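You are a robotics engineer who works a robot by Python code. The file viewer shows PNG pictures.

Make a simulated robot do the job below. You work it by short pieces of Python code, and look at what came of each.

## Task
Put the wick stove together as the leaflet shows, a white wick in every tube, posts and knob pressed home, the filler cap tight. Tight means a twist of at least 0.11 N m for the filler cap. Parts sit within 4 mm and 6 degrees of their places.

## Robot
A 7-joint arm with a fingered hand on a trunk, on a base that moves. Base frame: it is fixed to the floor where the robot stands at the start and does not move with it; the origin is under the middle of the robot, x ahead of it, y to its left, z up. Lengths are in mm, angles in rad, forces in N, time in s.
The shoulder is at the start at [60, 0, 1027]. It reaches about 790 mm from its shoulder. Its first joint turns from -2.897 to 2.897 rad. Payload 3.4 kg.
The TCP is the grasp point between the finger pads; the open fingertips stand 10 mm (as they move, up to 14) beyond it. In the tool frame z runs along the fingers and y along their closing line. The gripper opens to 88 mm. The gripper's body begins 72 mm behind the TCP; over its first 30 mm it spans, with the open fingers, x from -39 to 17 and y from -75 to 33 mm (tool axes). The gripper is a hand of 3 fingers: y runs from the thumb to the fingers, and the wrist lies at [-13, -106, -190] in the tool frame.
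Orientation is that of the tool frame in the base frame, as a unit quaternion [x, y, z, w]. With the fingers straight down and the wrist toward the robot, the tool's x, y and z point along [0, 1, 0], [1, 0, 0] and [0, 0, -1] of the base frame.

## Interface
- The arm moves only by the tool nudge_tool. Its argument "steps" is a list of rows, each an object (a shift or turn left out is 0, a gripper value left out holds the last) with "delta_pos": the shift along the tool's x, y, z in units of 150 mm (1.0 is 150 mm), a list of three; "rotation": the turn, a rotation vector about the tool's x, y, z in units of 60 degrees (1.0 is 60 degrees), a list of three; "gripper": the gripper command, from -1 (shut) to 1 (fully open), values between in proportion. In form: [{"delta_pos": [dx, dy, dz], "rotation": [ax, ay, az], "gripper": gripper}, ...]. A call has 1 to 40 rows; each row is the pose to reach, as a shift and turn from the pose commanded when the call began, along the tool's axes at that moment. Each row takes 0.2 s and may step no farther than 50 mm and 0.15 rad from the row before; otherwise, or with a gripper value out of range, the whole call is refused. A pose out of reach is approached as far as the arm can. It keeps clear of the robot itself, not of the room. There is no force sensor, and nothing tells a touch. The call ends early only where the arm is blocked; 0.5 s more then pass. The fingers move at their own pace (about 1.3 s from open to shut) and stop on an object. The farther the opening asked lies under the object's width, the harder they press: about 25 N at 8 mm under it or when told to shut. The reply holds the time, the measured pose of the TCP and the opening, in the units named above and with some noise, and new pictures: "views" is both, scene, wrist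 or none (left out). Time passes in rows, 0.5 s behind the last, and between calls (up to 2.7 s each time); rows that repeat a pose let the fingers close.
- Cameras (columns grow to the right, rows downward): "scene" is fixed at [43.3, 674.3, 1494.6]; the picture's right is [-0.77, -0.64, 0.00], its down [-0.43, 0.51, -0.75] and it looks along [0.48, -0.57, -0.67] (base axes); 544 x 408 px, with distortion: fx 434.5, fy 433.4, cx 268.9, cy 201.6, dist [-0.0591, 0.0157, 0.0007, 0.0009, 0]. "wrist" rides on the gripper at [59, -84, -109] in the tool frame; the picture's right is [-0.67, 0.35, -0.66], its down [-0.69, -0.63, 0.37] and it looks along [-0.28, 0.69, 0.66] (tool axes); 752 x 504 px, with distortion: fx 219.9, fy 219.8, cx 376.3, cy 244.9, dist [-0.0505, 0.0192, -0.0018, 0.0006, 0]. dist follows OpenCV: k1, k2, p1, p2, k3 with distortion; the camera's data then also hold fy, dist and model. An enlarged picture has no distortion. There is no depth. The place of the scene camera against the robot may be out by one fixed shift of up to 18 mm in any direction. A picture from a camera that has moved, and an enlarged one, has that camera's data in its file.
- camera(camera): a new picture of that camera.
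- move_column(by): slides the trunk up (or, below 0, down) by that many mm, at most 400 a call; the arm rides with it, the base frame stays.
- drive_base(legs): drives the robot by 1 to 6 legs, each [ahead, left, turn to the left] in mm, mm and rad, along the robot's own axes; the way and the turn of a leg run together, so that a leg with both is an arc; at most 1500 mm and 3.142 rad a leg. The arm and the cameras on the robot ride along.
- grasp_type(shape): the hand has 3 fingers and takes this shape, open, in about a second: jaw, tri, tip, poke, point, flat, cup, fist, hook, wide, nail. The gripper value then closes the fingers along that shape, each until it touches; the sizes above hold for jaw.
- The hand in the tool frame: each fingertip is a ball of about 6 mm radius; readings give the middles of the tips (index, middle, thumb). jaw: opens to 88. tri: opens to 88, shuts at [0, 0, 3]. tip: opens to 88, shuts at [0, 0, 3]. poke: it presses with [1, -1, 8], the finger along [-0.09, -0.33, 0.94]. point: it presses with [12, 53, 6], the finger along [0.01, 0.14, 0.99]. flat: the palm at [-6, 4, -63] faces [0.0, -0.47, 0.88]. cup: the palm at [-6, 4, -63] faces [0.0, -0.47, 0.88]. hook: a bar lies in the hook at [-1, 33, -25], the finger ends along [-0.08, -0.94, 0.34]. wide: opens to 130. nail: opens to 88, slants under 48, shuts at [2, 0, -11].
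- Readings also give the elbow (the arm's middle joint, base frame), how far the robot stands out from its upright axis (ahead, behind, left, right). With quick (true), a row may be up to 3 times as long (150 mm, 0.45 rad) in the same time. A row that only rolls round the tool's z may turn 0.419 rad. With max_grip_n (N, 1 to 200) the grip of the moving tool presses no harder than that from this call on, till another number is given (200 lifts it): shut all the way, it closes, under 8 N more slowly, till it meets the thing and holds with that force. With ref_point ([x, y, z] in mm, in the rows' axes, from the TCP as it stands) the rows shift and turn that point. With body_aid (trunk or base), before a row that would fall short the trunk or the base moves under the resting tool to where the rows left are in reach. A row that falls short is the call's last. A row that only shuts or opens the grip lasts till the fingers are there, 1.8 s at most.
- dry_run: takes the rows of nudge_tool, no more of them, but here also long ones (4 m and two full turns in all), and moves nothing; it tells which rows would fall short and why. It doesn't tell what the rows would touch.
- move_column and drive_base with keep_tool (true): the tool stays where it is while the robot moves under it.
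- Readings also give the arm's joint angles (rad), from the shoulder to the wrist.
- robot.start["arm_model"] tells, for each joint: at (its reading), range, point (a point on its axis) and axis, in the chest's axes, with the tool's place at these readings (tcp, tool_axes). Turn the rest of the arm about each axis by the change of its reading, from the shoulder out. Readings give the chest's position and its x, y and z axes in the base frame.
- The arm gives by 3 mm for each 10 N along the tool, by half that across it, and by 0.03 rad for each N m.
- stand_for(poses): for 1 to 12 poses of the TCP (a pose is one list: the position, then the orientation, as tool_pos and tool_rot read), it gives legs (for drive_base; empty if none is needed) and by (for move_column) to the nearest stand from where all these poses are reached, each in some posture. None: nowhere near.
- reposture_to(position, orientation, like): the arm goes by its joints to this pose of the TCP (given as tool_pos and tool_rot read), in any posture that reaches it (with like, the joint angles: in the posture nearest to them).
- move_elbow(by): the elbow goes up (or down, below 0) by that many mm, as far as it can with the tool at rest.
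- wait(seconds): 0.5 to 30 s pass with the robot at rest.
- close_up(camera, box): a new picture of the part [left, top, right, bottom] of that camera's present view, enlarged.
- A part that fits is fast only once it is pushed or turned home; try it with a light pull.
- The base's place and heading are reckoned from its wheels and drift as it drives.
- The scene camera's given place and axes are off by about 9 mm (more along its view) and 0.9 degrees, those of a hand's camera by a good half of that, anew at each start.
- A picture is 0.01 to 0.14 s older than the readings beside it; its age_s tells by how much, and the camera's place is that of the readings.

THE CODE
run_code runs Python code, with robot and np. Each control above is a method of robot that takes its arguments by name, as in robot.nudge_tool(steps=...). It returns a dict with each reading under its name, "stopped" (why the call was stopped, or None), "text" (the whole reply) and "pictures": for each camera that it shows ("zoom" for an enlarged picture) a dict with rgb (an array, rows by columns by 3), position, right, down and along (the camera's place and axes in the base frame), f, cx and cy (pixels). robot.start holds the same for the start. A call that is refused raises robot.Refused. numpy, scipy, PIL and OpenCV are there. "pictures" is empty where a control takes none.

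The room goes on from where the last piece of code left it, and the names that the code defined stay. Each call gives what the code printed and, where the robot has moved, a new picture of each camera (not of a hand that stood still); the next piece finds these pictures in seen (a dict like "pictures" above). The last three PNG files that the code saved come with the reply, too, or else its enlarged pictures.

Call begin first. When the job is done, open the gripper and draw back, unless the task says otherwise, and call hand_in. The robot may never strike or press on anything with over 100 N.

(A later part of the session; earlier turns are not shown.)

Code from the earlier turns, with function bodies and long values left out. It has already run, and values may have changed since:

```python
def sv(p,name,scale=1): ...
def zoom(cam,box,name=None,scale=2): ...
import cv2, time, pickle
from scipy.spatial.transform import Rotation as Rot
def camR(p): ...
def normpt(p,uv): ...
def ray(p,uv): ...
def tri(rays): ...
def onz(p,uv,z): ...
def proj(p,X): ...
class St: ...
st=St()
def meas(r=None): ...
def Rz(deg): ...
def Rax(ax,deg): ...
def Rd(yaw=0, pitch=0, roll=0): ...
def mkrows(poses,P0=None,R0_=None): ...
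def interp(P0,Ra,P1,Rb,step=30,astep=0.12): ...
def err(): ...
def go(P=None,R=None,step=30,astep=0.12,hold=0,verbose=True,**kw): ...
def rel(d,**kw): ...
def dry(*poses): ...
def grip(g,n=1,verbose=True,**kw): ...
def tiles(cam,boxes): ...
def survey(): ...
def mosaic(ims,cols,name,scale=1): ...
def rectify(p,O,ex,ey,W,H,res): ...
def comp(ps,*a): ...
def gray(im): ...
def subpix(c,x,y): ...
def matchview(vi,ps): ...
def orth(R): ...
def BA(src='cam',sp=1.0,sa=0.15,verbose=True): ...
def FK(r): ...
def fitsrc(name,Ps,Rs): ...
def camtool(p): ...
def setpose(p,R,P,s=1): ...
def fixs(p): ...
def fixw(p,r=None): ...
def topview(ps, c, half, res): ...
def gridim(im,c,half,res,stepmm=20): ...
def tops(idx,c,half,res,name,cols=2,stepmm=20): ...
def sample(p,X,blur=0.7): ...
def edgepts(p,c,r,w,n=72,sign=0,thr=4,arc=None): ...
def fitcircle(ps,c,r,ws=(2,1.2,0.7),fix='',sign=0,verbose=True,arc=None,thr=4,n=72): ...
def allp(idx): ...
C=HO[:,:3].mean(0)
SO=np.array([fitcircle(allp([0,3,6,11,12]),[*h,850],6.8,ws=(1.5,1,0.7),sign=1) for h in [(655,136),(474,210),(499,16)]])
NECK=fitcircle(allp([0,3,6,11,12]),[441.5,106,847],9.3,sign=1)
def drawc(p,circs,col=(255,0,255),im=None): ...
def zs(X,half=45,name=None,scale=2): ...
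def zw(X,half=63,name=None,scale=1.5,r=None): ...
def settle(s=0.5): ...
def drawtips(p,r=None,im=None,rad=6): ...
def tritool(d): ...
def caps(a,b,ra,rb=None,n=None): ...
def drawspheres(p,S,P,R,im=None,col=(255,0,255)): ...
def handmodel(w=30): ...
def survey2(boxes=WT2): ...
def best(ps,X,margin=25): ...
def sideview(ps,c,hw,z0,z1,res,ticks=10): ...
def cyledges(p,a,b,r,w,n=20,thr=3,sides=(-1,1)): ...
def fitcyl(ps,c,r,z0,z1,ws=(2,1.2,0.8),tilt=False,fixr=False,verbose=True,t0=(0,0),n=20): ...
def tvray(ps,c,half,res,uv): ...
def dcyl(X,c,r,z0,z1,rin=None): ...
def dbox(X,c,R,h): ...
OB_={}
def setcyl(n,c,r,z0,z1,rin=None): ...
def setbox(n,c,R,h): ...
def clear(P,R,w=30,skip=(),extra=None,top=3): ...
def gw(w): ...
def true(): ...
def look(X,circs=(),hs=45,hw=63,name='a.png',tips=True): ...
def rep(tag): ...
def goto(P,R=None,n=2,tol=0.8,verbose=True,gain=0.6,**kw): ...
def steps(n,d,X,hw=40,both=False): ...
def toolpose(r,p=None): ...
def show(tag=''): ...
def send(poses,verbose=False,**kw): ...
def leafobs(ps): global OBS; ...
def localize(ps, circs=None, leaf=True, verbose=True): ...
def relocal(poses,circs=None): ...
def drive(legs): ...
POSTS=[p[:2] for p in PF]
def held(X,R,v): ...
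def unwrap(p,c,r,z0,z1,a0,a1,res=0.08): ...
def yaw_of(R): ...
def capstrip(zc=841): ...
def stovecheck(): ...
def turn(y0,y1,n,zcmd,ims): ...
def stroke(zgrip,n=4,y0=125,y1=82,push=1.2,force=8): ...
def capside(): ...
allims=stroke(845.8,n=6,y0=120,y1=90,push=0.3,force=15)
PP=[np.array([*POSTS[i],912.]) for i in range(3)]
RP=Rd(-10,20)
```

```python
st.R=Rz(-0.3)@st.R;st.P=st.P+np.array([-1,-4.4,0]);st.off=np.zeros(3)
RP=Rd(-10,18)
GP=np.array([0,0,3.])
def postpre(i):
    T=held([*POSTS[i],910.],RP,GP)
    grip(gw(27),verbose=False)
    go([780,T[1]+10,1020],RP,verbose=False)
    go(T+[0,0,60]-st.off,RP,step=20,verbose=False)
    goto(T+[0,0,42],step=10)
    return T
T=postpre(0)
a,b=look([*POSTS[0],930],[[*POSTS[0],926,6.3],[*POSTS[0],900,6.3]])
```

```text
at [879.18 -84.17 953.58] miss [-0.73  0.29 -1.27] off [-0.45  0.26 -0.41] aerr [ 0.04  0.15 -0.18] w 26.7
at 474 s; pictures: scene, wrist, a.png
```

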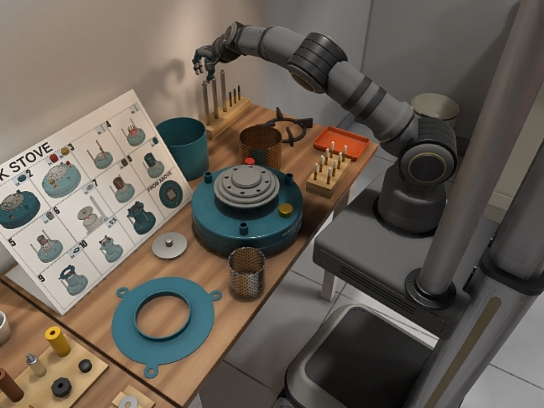

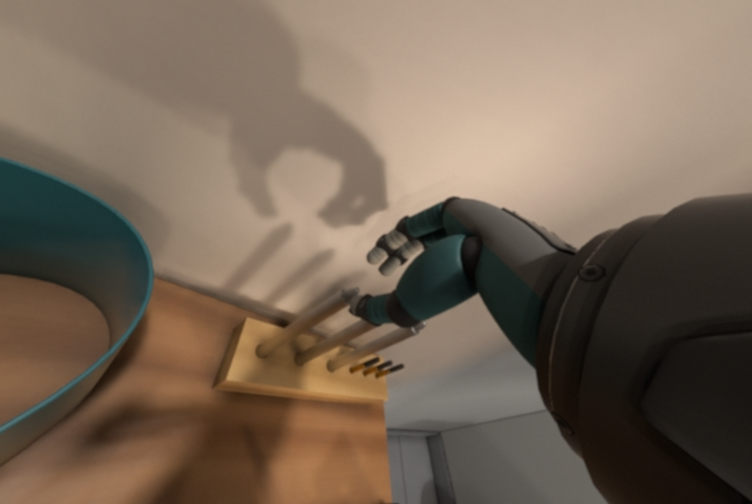

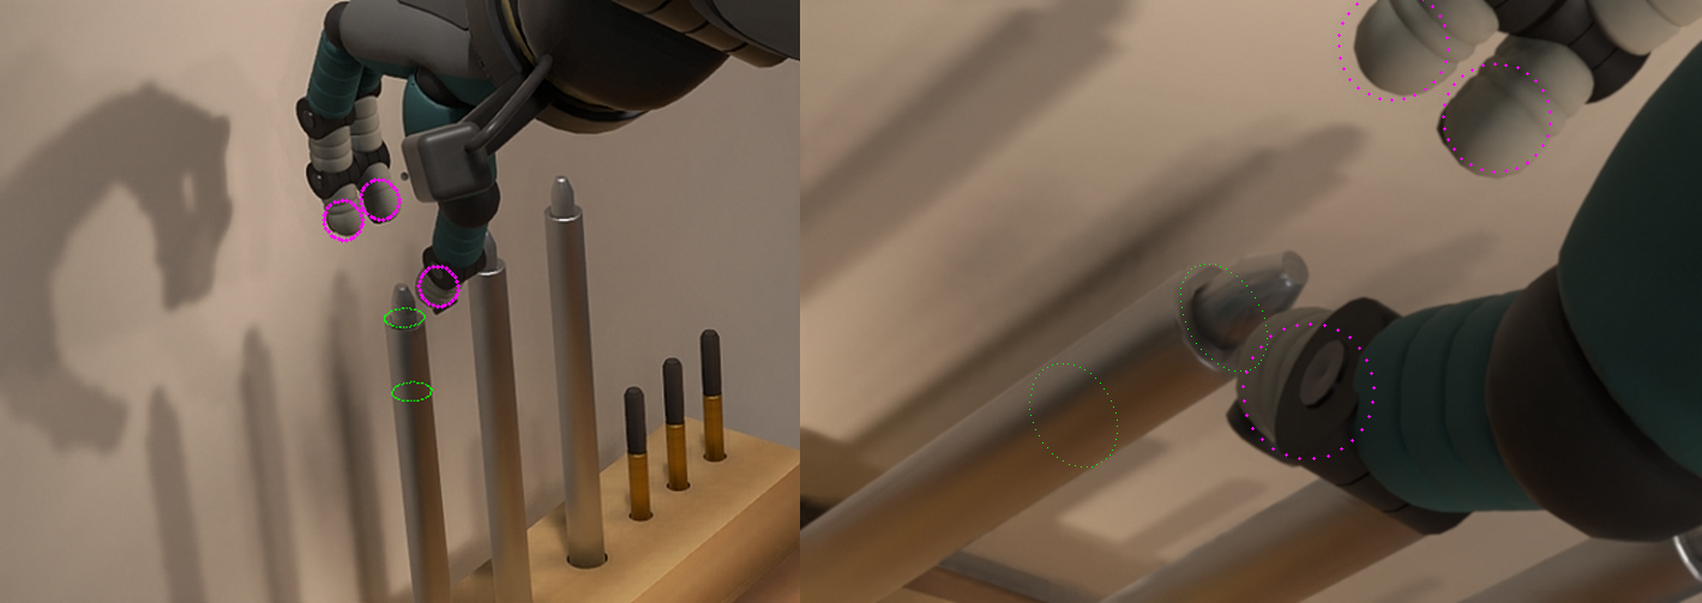

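```python
goto(T,step=8)
grip(-1,max_grip_n=12);settle();print(st.r['fingertips'],st.r['width'])
a,b=look([*POSTS[0],900],[[*POSTS[0],926,6.3],[*POSTS[0],880,6.3]],hw=80)
fitcyl([a,b],POSTS[0],6.3,850,895,ws=(2,1),tilt=True,fixr=True)
```

```text
at [880.43 -84.87 913.26] miss [ 0.52 -0.42  0.4 ] off [-0.15  0.35 -0.62] aerr [ 0.06  0.1  -0.22] w 26.7
 t 478.6 P [880.1  -84.71 913.04] dev [-0.18  0.59 -1.04] aerr [ 0.07  0.23 -0.18] w 2.5 stop None
[[8.9, 6.0, 3.5], [-8.3, 6.4, 2.5], [-1.6, -11.4, 4.4]] 2.5
cyl [877.37 -81.32   6.3 ] tilt deg [ 2.27 -2.28] zc 872.5 n [40 40] med 0.11
at 479 s; pictures: scene, wrist, a.png
```

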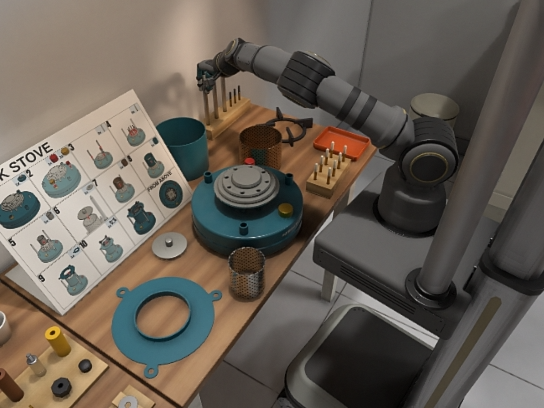

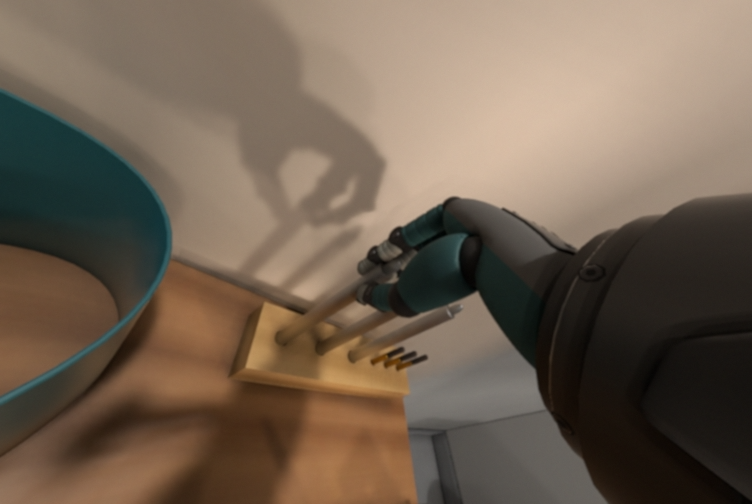

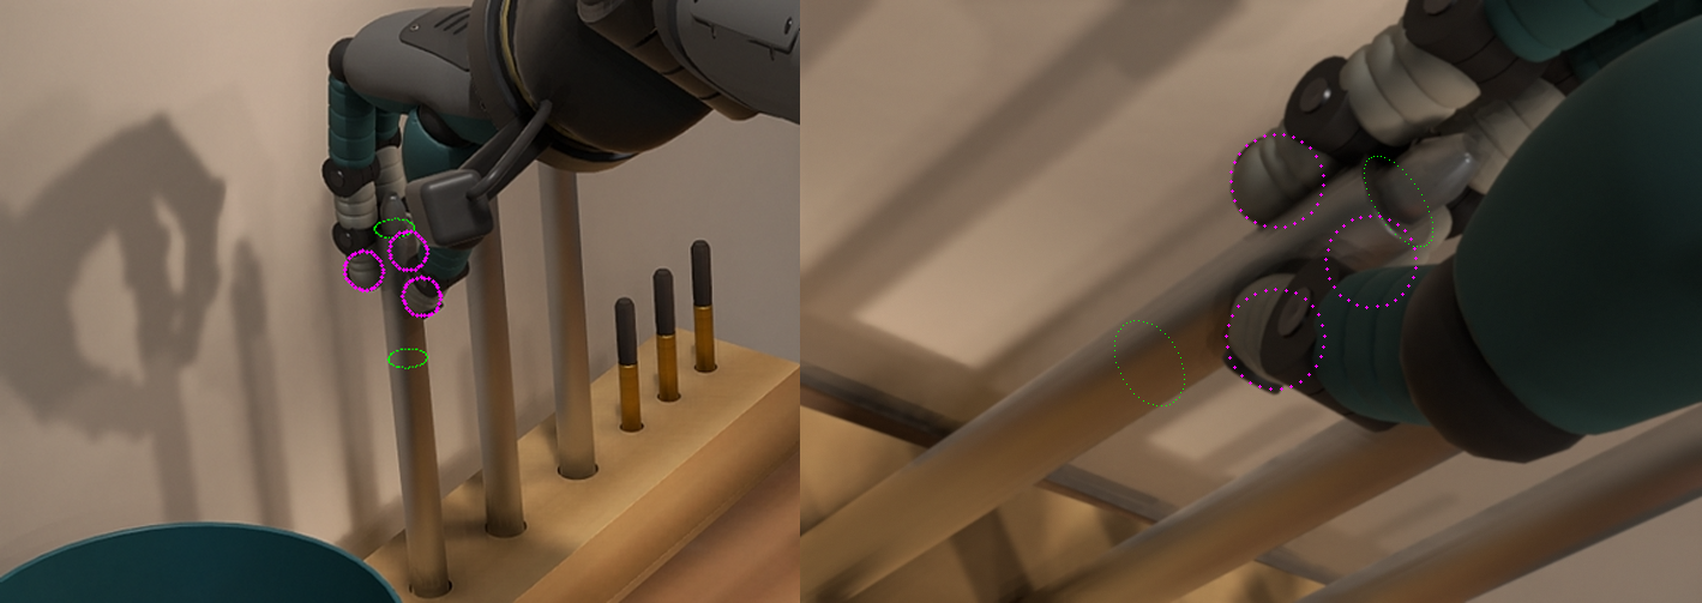

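```python
for i in range(3):
    rel([0,0,8],step=4);
rel([0,0,22],step=4);settle()
a,b=look([*POSTS[0],880],[[*POSTS[0],926+46,6.3],[*POSTS[0],811,6.3]],hs=60,hw=130)
print(st.r['fingertips'])
```

```text
t 480.0 P [880.52 -84.59 920.83] dev [ 0.24  0.71 -1.25] aerr [ 0.07  0.24 -0.18] w 1.9 stop None
 t 481.1 P [880.19 -85.06 928.22] dev [-0.09  0.25 -1.86] aerr [ 0.    0.3  -0.13] w 2.4 stop None
 t 482.1 P [880.42 -85.8  936.39] dev [ 0.14 -0.49 -1.69] aerr [ 0.05  0.24 -0.16] w 2.4 stop None
 t 483.8 P [880.5  -83.79 958.47] dev [ 0.22  1.51 -1.62] aerr [ 0.03  0.12 -0.14] w 2.4 stop None
[[8.0, 5.1, 3.9], [-7.9, 7.2, 3.1], [-1.4, -10.1, 1.5]]
at 484 s; pictures: scene, wrist, a.png
```

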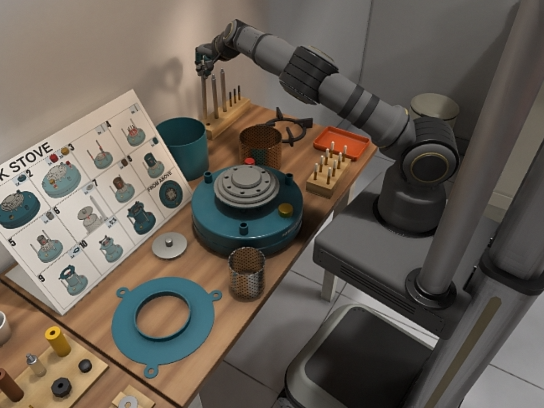

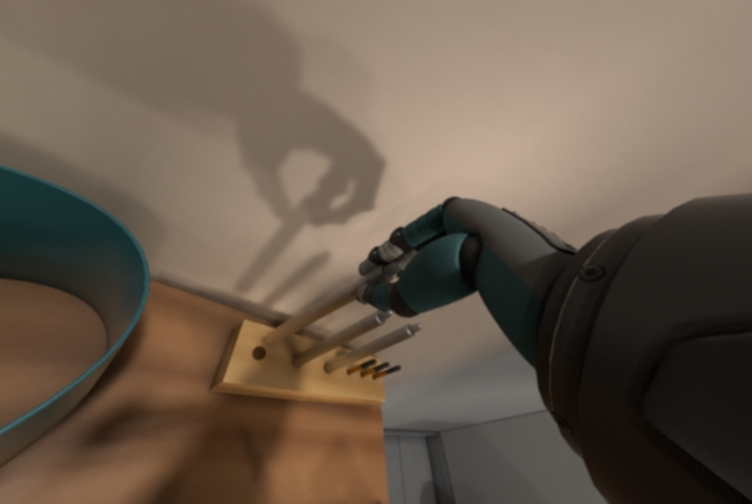

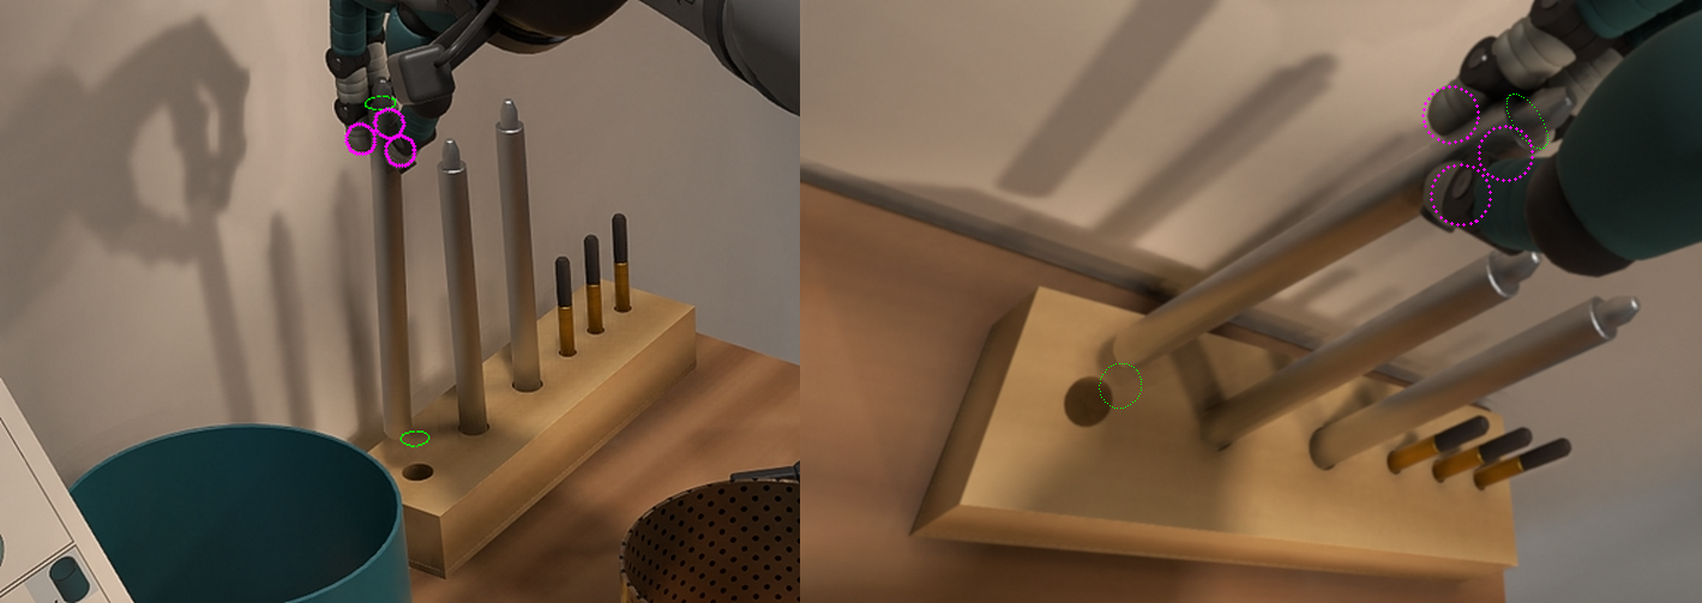

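```python
del OB_['p0']
def toframe(p,P,R):
    q=setpose(p,R.T@camR(p),R.T@(np.array(p['position'])-P));return q
def rodfit(views,r,zs_,c0=(0,0),t0=(0,0),verbose=True,w0=4):
    # views in a frame where the rod is near vertical; grow the fitted stretch from the grip downward
    x=np.array([c0[0],c0[1],r,*t0],float);z1=zs_[0];zc=z1
    for k,z0 in enumerate(zs_[1:]):
        zn=(z0+z1)/2;c=x[:2]+x[3:]*(zn-zc);zc=zn
        x=fitcyl(views,c,r,z0,z1,ws=(w0,2.5,1.5,1) if k==0 else (2.5,1.5,1),tilt=True,fixr=True,t0=x[3:],verbose=verbose and k==len(zs_)-2,n=30)
    return lambda z: np.array([*(x[:2]+x[3:]*(z-zc)),z]),np.array([x[3],x[4],1.])/np.linalg.norm([x[3],x[4],1.])
def snaprod(Rn,zmid=-80,hs=62,hw=130):
    # pictures in the frame whose origin is the TCP and in which the tool has orientation Rn
    settle();P,R=true();F=R@Rn.T;X=P+F@np.array([0,0,zmid])
    b=zw(X,hw);P,R=b['tool'];F=R@Rn.T
    a=zs(X,hs)
    return toframe(a,P,F),toframe(b,P,F)
go([860,-80,1050],step=15,verbose=False)
go([740,-20,1070],Rd(10,18),step=20,verbose=False)
RN=Rd(0,18)
v1=snaprod(RN)
go([680,60,1075],Rd(50,18),step=20,astep=0.08)
v2=snaprod(RN)
mosaic([sideview(p,(0,0),40,-175,35,0.3,20) for p in (*v1,*v2)],4,'a.png')
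```

```text
t 491.0 P [ 681.02   60.54 1073.89] dev [ 1.02  0.54 -1.11] aerr [-0.12  0.13  0.11] w 2.5 stop None
at 492 s; pictures: scene, wrist, a.png
```

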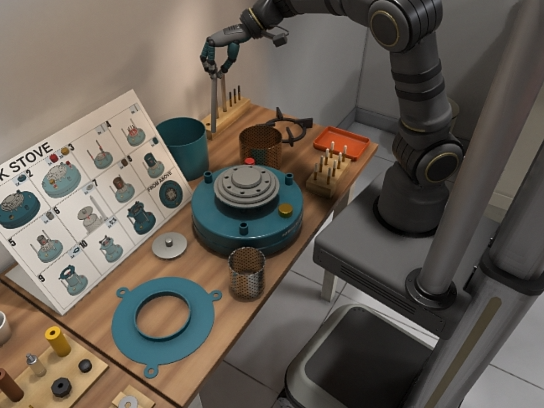

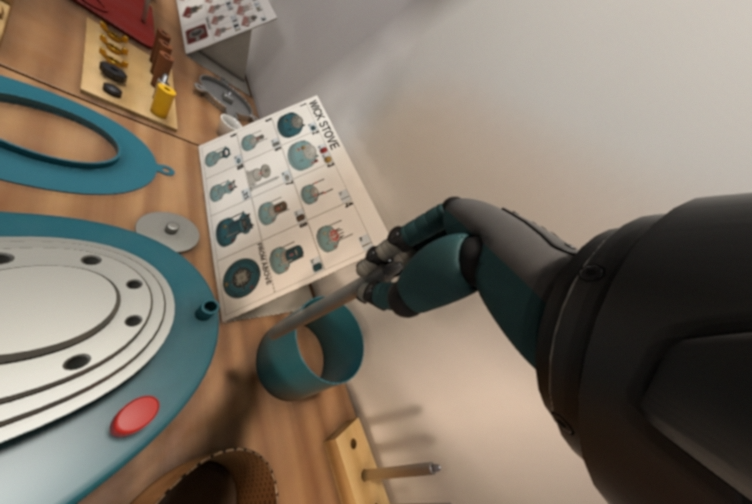

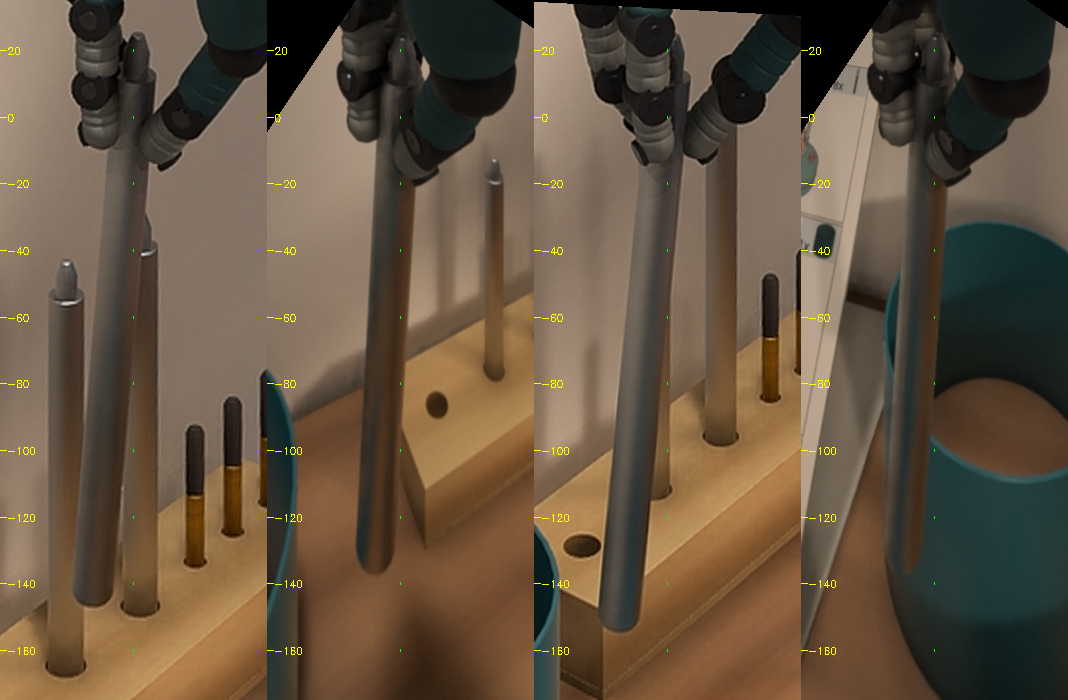

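```python
f,d=rodfit(v2,6.3,[-22,-45,-80,-135],c0=(3,0),t0=(-0.1,0));print(f(0),f(-150))
settle(5);v3=snaprod(RN)
f,d=rodfit(v3,6.3,[-22,-45,-80,-135],c0=(3,0),t0=(-0.1,0));print(f(0),f(-150))
settle(5);v3=snaprod(RN)
f,d=rodfit(v3,6.3,[-22,-45,-80,-135],c0=(3,0),t0=(-0.1,0));print(f(0),f(-150))
mosaic([sideview(p,f(-150),20,-175,-125,0.1) for p in v3],2,'a.png')
```

```text
cyl [8.32 2.53 6.3 ] tilt deg [-5.64 -1.46] zc -78.5 n [59 53] med 0.14
[0.59 0.53 0.  ] [  15.36    4.36 -150.  ]
cyl [8.54 2.8  6.3 ] tilt deg [-5.88 -1.46] zc -78.5 n [60 54] med 0.17
[0.48 0.79 0.  ] [  15.87    4.63 -150.  ]
cyl [10.87  0.39  6.3 ] tilt deg [-7.84 -0.19] zc -78.5 n [59 53] med 0.12
[0.12 0.13 0.  ] [  20.65    0.63 -150.  ]
at 503 s; pictures: scene, wrist, a.png
```

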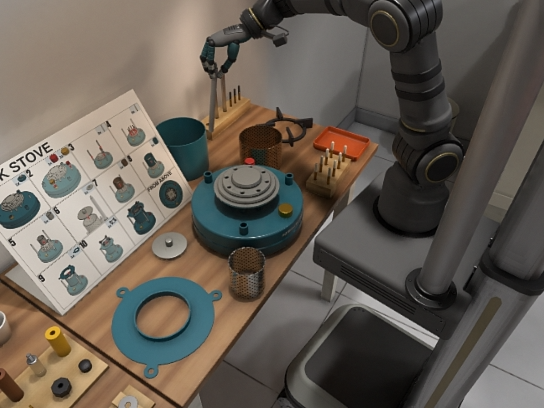

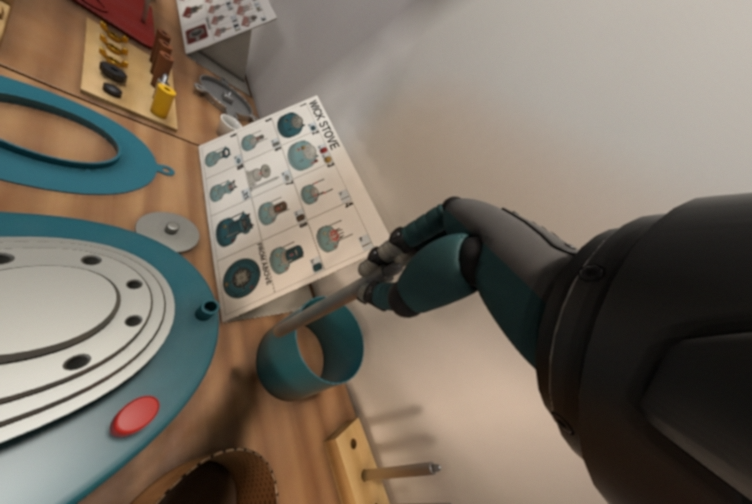

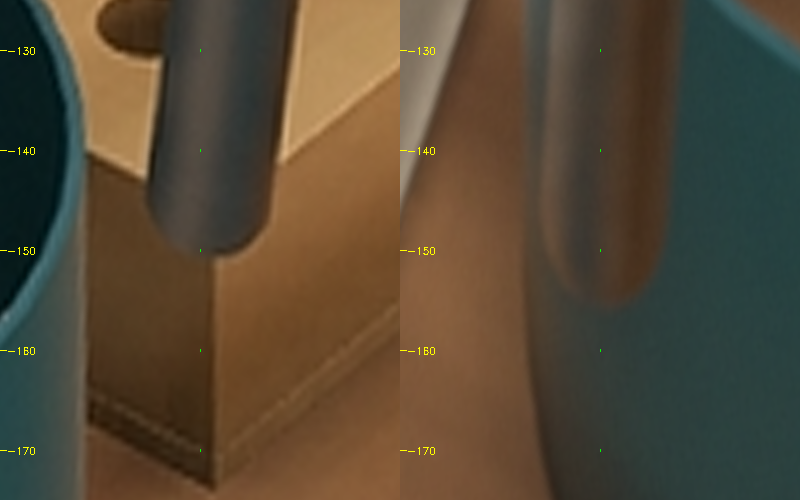

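```python
def rotbetween(a,b):
    a=a/np.linalg.norm(a);b=b/np.linalg.norm(b);v=np.cross(a,b);s=np.linalg.norm(v)
    return np.eye(3) if s<1e-9 else Rot.from_rotvec(v/s*np.arctan2(s,a@b)).as_matrix()
class Rod: pass
rod=Rod();rod.r=6.3;rod.L=147.5
rod.p=RN.T@f(0);rod.d=-RN.T@d  # point at grip and downward direction in the tool frame
def rodtip(P,R): return P+R@(rod.p+rod.d*rod.L)
def rodpose(tipw,R):
    R=rotbetween(R@rod.d,np.array([0,0,-1.]))@R
    return np.array(tipw)-R@(rod.p+rod.d*rod.L),R
def rodmeasure(hole,hr,hs=55,hw=125,name='a.png',zr=(28,8),fixcam=True,sign=1,w0=3):
    settle(0.5);P,R=true();tipw=rodtip(P,R);g=P+R@rod.p
    b=zw((tipw*2+g)/3,hw);a=zs((tipw*2+g)/3,hs);b2=zw(tipw,63)
    P,R=b['tool'];tipw=rodtip(P,R);g=P+R@rod.p;dw=R@rod.d
    sh=np.zeros(3)
    if fixcam:
        h=fitcircle([b2],hole[:3],hr,ws=(2,1.2,0.8),fix='zr',sign=sign,verbose=False);sh[:2]=np.array(hole[:2])-h[:2]
        if np.linalg.norm(sh)>2: print('big cam shift',sh);sh[:]=0
        b=setpose(b,camR(b),b['position']+sh);b2=setpose(b2,camR(b2),b2['position']+sh);P=P+sh;tipw=tipw+sh;g=g+sh
    z1=g[2]-zr[0];z0=tipw[2]+zr[1];t0=dw[:2]/dw[2]
    zz=[z1,z1-(z1-z0)*0.3,z1-(z1-z0)*0.6,z0] if z1-z0>50 else [z1,z0]
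    f,d=rodfit([a,b],rod.r,zz,c0=g[:2]+t0*(z1-g[2]),t0=t0,w0=w0)
    gp=f(g[2]);rod.p=R.T@(gp-P);rod.d=-R.T@d;tipw=rodtip(P,R)
    print('camshift',sh[:2],'tip-hole',tipw-np.array(hole[:3]),'tilt',np.degrees(d[:2]))
    if name: mosaic([sideview(p,hole,22,hole[2]-25,hole[2]+40,0.13) for p in (a,b2)],2,name)
    return tipw-np.array(hole[:3]),d
S=SO[0][:3].copy();S[2]=854
Pn,Rn=rodpose(S+[0,0,60],st.R);print(dry((Pn,Rn),(Pn-[0,0,85],Rn)),clear(Pn-[0,0,85],Rn,13))
go(Pn-st.off,Rn,step=15,astep=0.06)
Pn,Rn=rodpose(S+[0,0,12],st.R);goto(Pn,Rn,step=12)
e,d=rodmeasure(S,6.9)
```

```text
every row is in reach
fingertips at the last pose, as now bent (base frame): [[649.0, 146.0, 973.0], [663.0, 138.0, 975.0], [647.0, 128.0, 973.0]] [(93.1, 'burner3'), (94.9, 'burner2'), (96.8, 'boss')]
 t 504.2 P [ 653.5   135.57 1062.26] dev [0.38 0.76 0.13] aerr [ 0.31 -0.12  0.06] w 2.4 stop None
at [ 653.32  134.8  1012.35] miss [ 0.36 -0.35 -1.17] off [-0.52  0.43 -0.91] aerr [ 0.38 -0.04  0.04] w 2.4
cyl [652.91 135.58   6.3 ] tilt deg [ 0.28 -0.52] zc 929.0117382593139 n [39 58] med 0.15
camshift [ 0.42 -0.87] tip-hole [-0.35  0.82 11.27] tilt [ 0.28 -0.52]
at 507 s; pictures: scene, wrist, a.png
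```

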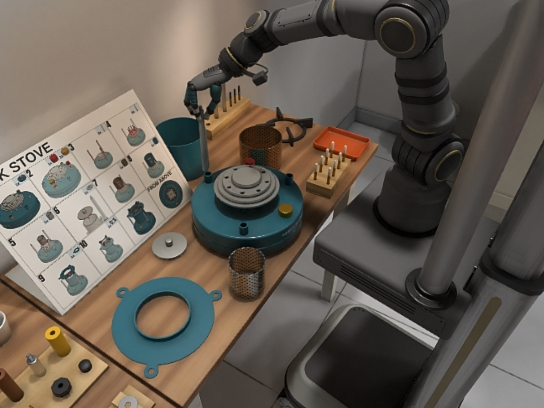

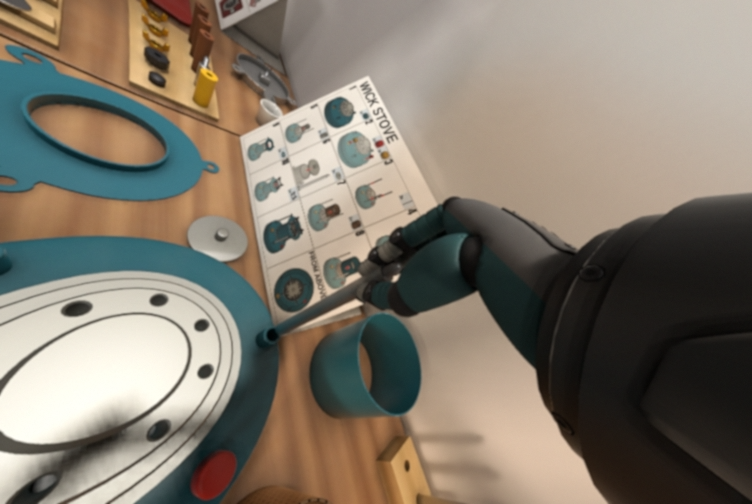

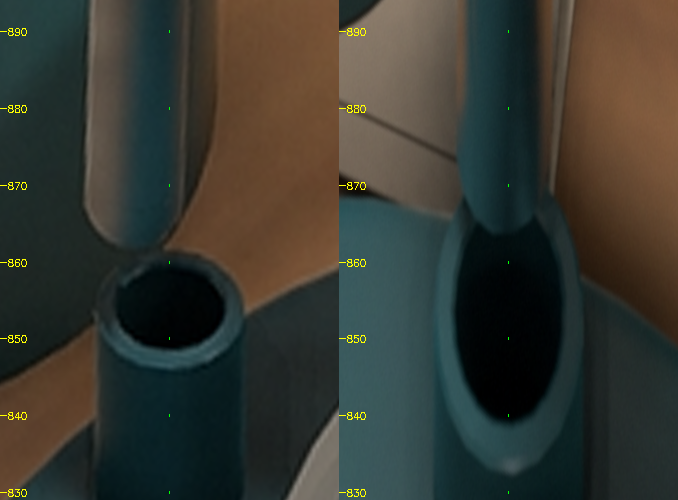

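```python
def rodplane(p,a,b,r,wa=3,wb=9,n=60,res=0.1,clip=14):
    a=np.array(a,float);b=np.array(b,float);ax=(b-a)/np.linalg.norm(b-a)
    e=np.cross((a+b)/2-p['position'],ax);e/=np.linalg.norm(e);W=max(wa,wb)+r+2
    s=np.arange(-W,W+1e-6,res);t=np.linspace(0,1,n)
    X=(a+(b-a)*t[:,None])[:,None]+e*s[None,:,None];v,ok=sample(p,X)
    G=np.linalg.norm(np.gradient(v,axis=1),axis=2)/res;G=np.tanh(G/clip)+0.25*np.tanh(G/(4*clip));G[~ok]=0
    bestv=(-1,)
    rows=np.arange(n)
    for rr in (r*0.97,r,r*1.03):
        k=int(round(rr/res));G2=np.zeros_like(G);G2[:,k:-k]=G[:,:-2*k]+G[:,2*k:]+1.0*np.minimum(G[:,:-2*k],G[:,2*k:])
        ua=np.arange(-wa,wa+1e-6,res);ub=np.arange(-wb,wb+1e-6,res)
        U=ua[:,None,None]*(1-t)+ub[None,:,None]*t;idx=np.rint((U+W)/res).astype(int)
        sc=G2[rows,idx].mean(2);i,j=np.unravel_index(sc.argmax(),sc.shape)
        if sc[i,j]>bestv[0]: bestv=(sc[i,j],ua[i],ub[j],rr)
    A=a+e*bestv[1];B=b+e*bestv[2];nn=np.cross(A-p['position'],B-p['position']);nn/=np.linalg.norm(nn)
    return nn,nn@p['position'],bestv
def rodsolve(ps,a,b,r,verbose=True,**kw):
    pl=[rodplane(p,a,b,r,**kw) for p in ps];out=[]
    N=np.array([q[0] for q in pl]);D=np.array([q[1] for q in pl])
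    for X in (a,b):
        A=np.concatenate([N[:,:2],np.eye(2)*0.03]);y=np.concatenate([D-N[:,2]*X[2],np.array(X[:2])*0.03])
        out.append(np.array([*np.linalg.lstsq(A,y,rcond=None)[0],X[2]]))
    if verbose: print('  planes',[np.round(q[2],2).tolist() for q in pl],'angle',np.degrees(np.arccos(abs(N[0]@N[1]))).round(0))
    d=out[0]-out[1];d/=np.linalg.norm(d)
    return (lambda z: out[1]+d*(z-out[1][2])/d[2]),d
def overlay_side(p,hole,f,r,hw,z0,z1,res):
    im=sideview(p,hole,hw,z0,z1,res)
    c=np.array([hole[0],hole[1],z1]);dd=c-p['position'];dd[2]=0;dd/=np.linalg.norm(dd);e=np.array([dd[1],-dd[0],0])
    for z in np.arange(z0,z1,2.):
        for sg in (-1,1):
            X=f(z)+e*sg*r;o=p['position'];k=((c-o)@dd)/((X-o)@dd);Y=o+(X-o)*k
            cv2.circle(im,(int(round(((Y-c)@e+hw)/res)),int(round((z1-Y[2])/res))),0,(255,0,255),-1)
    return im
def rodmeasure(hole,hr,hs=50,hw=125,name='a.png',zr=(22,5),fixcam=True,sign=1,wa=3,wb=9,verbose=True):
    P,R=true();tipw=rodtip(P,R);g=P+R@rod.p
    b=zw((tipw*2+g)/3,hw);a=zs((tipw*2+g)/3,hs);b2=zw(tipw,63) if hw>63 else b
    P,R=b['tool'];tipw=rodtip(P,R);g=P+R@rod.p;dw=R@rod.d
    sh=np.zeros(3)
    if fixcam:
        h=fitcircle([b2],hole[:3],hr,ws=(2,1.2,0.8),fix='zr',sign=sign,verbose=False);sh[:2]=np.array(hole[:2])-h[:2]
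        if np.linalg.norm(sh)>2: print('big cam shift',sh);sh[:]=0
        b=setpose(b,camR(b),b['position']+sh);b2=setpose(b2,camR(b2),b2['position']+sh);P=P+sh;tipw=tipw+sh;g=g+sh
    f,d=rodsolve([a,b],g+dw*zr[0],tipw-dw*zr[1],rod.r,wa=wa,wb=wb,verbose=verbose)
    gp=f(g[2]);rod.p=R.T@(gp-P);rod.d=-R.T@d;tipw=rodtip(P,R);rod.sh=sh
    print('camshift',sh[:2],'tip-hole',tipw-np.array(hole[:3]),'tilt',np.degrees(d[:2]),'in hand',rod.p,np.degrees(rod.d[:2]))
    rod.ims=[overlay_side(p,hole,f,rod.r,22,hole[2]-25,hole[2]+45,0.13) for p in (a,b2)]
    if name: mosaic(rod.ims,2,name)
    return tipw-np.array(hole[:3]),d
e,d=rodmeasure(S,6.9);i1=rod.ims
settle(4);e,d=rodmeasure(S,6.9);i2=rod.ims
mosaic(i1+i2,4,'a.png')
```

```text
planes [[3.25, 1.1, 4.1, 6.49], [3.53, 0.0, -0.1, 6.11]] angle 63.0
camshift [ 0.52 -0.82] tip-hole [ 4.24  2.51 11.32] tilt [-1.24 -1.06] in hand [0.38 0.33 0.08] [-0.27 -8.94]
  planes [[3.29, 0.4, 0.5, 6.49], [3.51, 0.0, -1.4, 6.11]] angle 64.0
camshift [ 0.51 -0.89] tip-hole [ 5.97  1.57 11.34] tilt [-1.84 -0.59] in hand [0.47 0.71 0.15] [-1.03 -8.92]
at 511 s; pictures: scene, wrist, a.png
```

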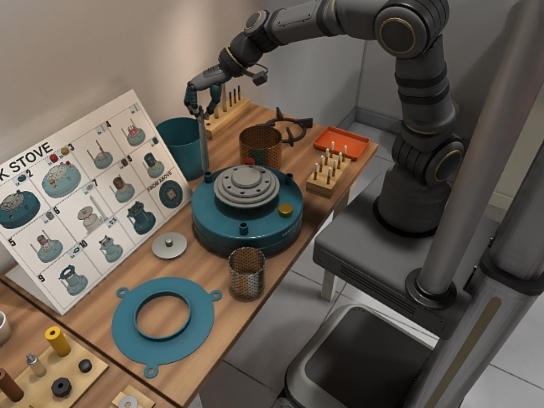

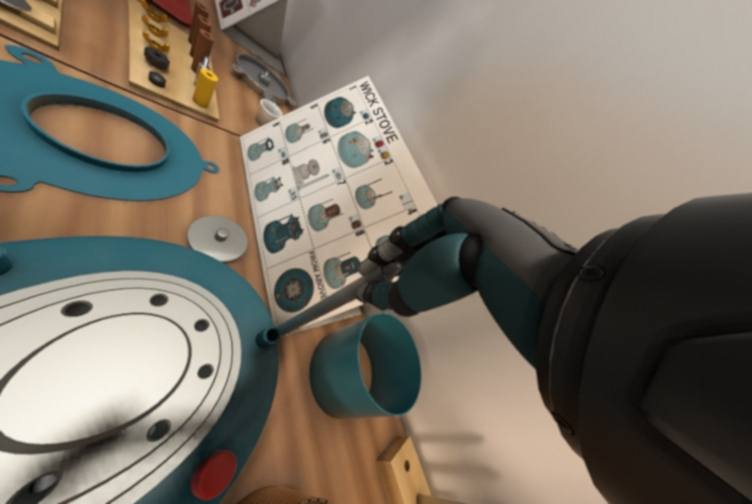

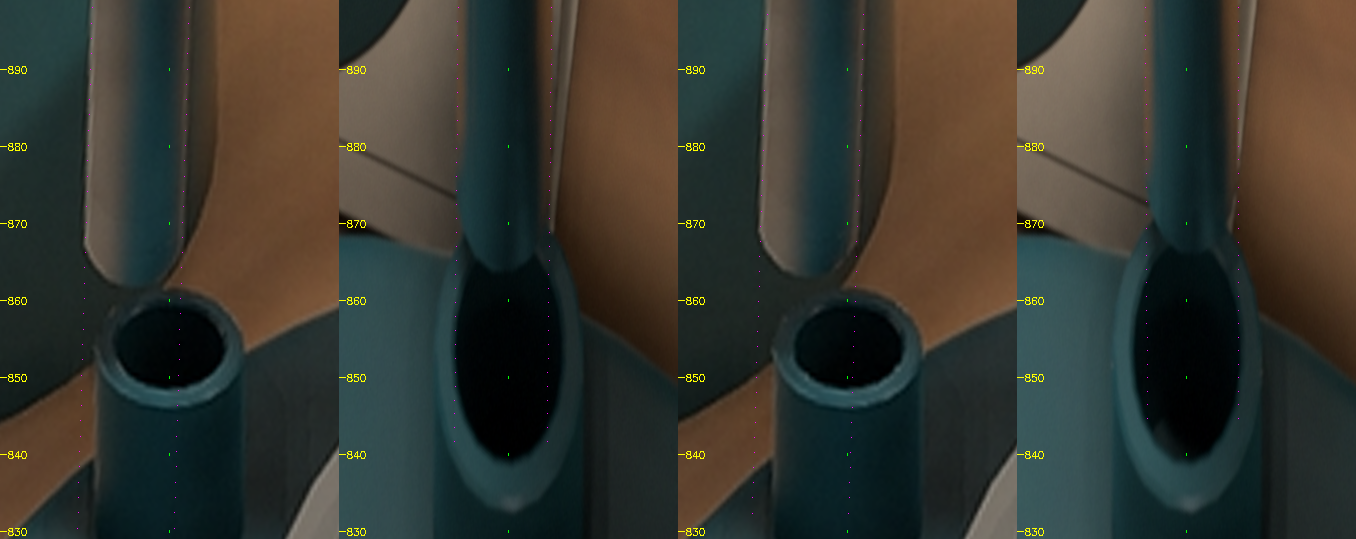

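```python
rod.L=146.
def servo(hole,hr,h=2.5,tol=0.7,n=8,gain=0.8,tiltgain=1.0,**kw):
    for i in range(n):
        e,d=rodmeasure(hole,hr,name=None,verbose=False,**kw)
        if np.hypot(*e[:2])<tol and abs(e[2]-h)<1.5 and np.degrees(np.hypot(*d[:2]))<1.5: return True
        tipc=st.P+st.R@(rod.p+rod.d*rod.L)
        Rn=st.R
        if np.degrees(np.hypot(*d[:2]))>0.8: Rn=rotbetween(d,np.array([0,0,1.]))@st.R
        dv=-(e-[0,0,h]);dv=dv*np.where(np.linalg.norm(dv)>2,1,gain)
        go(tipc+dv-Rn@(rod.p+rod.d*rod.L),Rn,step=10,verbose=False)
    return False
ok=servo(S,6.9);i1=rod.ims;print(ok)
if ok:
    z0=true()[0][2]-st.P[2]
    rel([0,0,-6.5],step=4,verbose=False);print('dev z',true()[0][2]-st.P[2]-z0)
    rodmeasure(S,6.9,fixcam=False,zr=(22,14),name=None)
mosaic(i1+rod.ims,4,'a.png')
```

```text
camshift [ 0.51 -0.86] tip-hole [ 5.91  1.59 12.84] tilt [-1.79 -0.57] in hand [0.4  0.83 0.17] [-1.01 -8.96]
camshift [ 0.92 -0.62] tip-hole [-0.14 -1.42  2.57] tilt [0.18 0.04] in hand [0.09 0.93 0.18] [-0.76 -8.72]
camshift [-0.2   0.04] tip-hole [-0.1   0.48  2.45] tilt [-0.04  0.3 ] in hand [0.57 0.47 0.12] [-1.03 -8.82]
True
dev z 1.0407776357750436
  planes [[3.4, -0.6, -0.6, 6.49], [3.41, -0.1, 0.6, 6.11]] angle 62.0
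camshift [0. 0.] tip-hole [-0.95  1.34 -3.32] tilt [0.27 0.04] in hand [ 0.62 -0.12  0.03] [-0.62 -8.82]
at 513 s; pictures: scene, wrist, a.png
```

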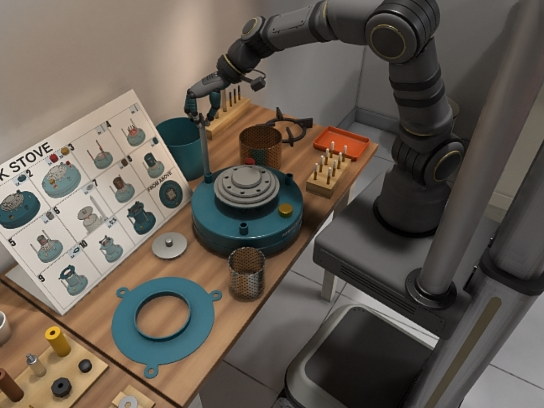

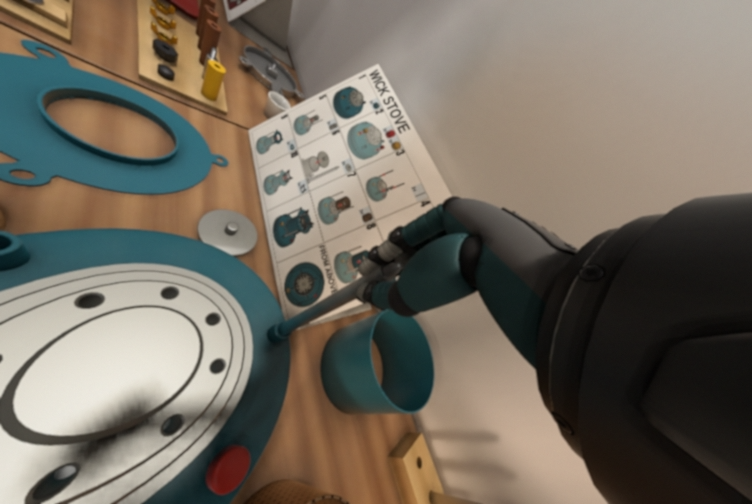

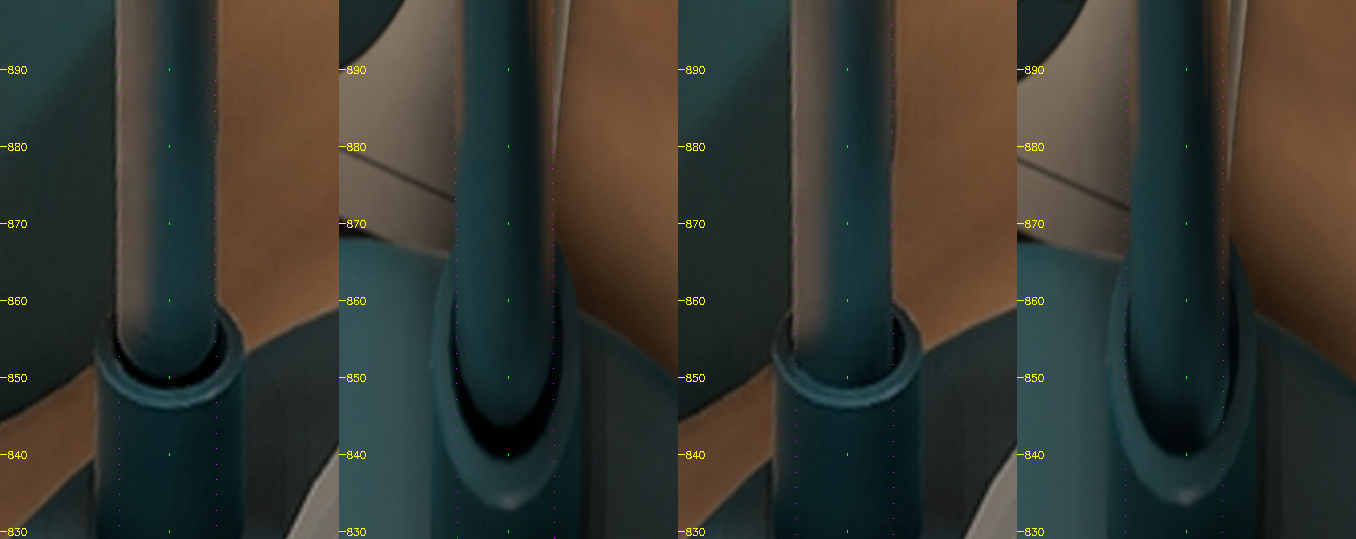

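```python
def pushdown(stepsz,stop=3.0,hole=None):
    base=st.off[2]
    for dz in stepsz:
        rel([0,0,-dz],step=4,verbose=False);P,R=true();dev=P-st.P
        print('tip',rodtip(P,R),'dev',dev,'w',st.r['width'])
        if dev[2]-base>stop: return True
    return False
pushdown([5,5,4,3,2,2,2,2,2])
a,b=look([*S[:2],985],[[*S[:2],990,6.3]],tips=False)
```

```text
tip [651.99 135.75 845.24] dev [ 0.39  0.04 -0.47] w 2.3
tip [651.32 136.18 840.4 ] dev [-0.17  0.6  -0.3 ] w 2.3
tip [651.28 135.84 837.02] dev [-0.31  0.07  0.31] w 3.8
tip [651.14 136.07 832.81] dev [-0.57  0.65 -0.89] w 3.9
tip [651.17 135.73 832.21] dev [-0.39  0.11  0.51] w 3.8
tip [651.27 135.2  831.67] dev [-0.43 -0.67  1.96] w 3.9
tip [651.65 136.06 831.53] dev [-0.31 -0.11  3.82] w 4.5
at 518 s; pictures: scene, wrist, a.png
```

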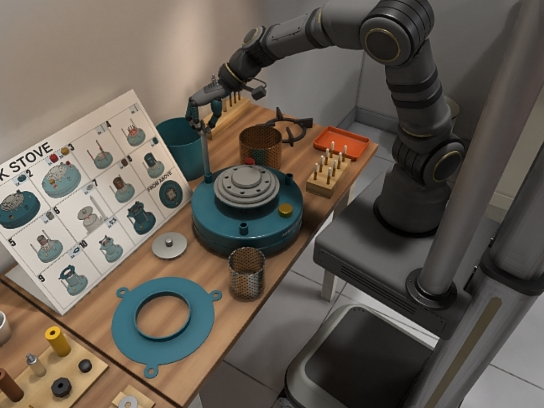

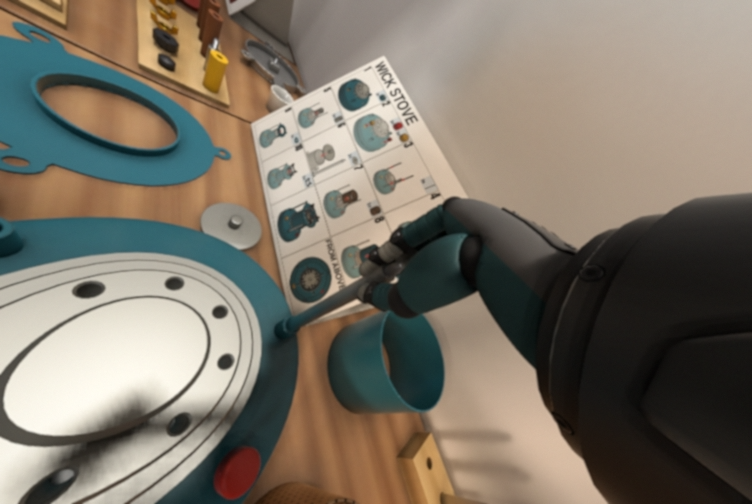

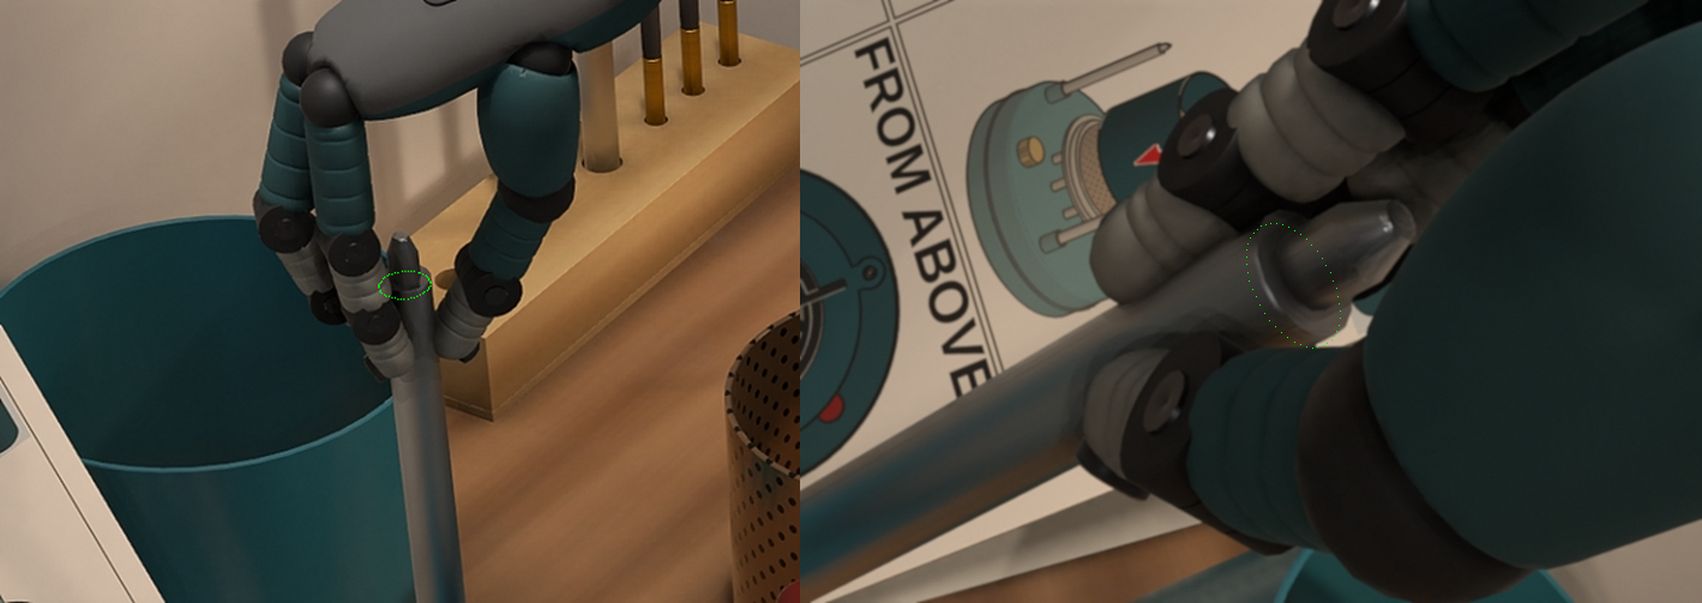

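```python
def topside(S): return sideview(zs([*S[:2],990]),S,22,965,1015,0.15)
ims=[topside(S)]
for i in range(2):
    pushdown([1.7],stop=20);ims.append(topside(S))
dz=true()[0][2]-st.P[2]-st.off[2];rel([0,0,dz],step=4);ims.append(topside(S))
grip(gw(22),verbose=False);grip(-1,max_grip_n=3);settle()
for i in range(3):
    rel([0,0,2.0],verbose=False);P,R=true();print(P,P-st.P,st.r['width'])
ims.append(topside(S))
mosaic(ims,5,'a.png')
```

```text
tip [651.54 136.26 831.02] dev [-0.44 -0.05  5.02] w 4.4
tip [651.77 136.11 830.9 ] dev [-0.37 -0.31  6.6 ] w 4.5
 t 519.5 P [652.18 136.   977.98] dev [-0.8   0.72  0.13] aerr [0.11 0.07 0.13] w 4.6 stop None
 t 522.2 P [652.93 134.98 977.29] dev [-0.06 -0.3  -0.56] aerr [-0.09 -0.01  0.01] w 7.8 stop None
[653.02 135.46 979.02] [ 0.04  0.18 -0.83] 7.7
[653.65 135.9  980.52] [ 0.67  0.62 -1.32] 7.6
[653.28 135.91 983.86] [0.3  0.63 0.01] 7.2
at 525 s; pictures: scene, wrist, a.png
```

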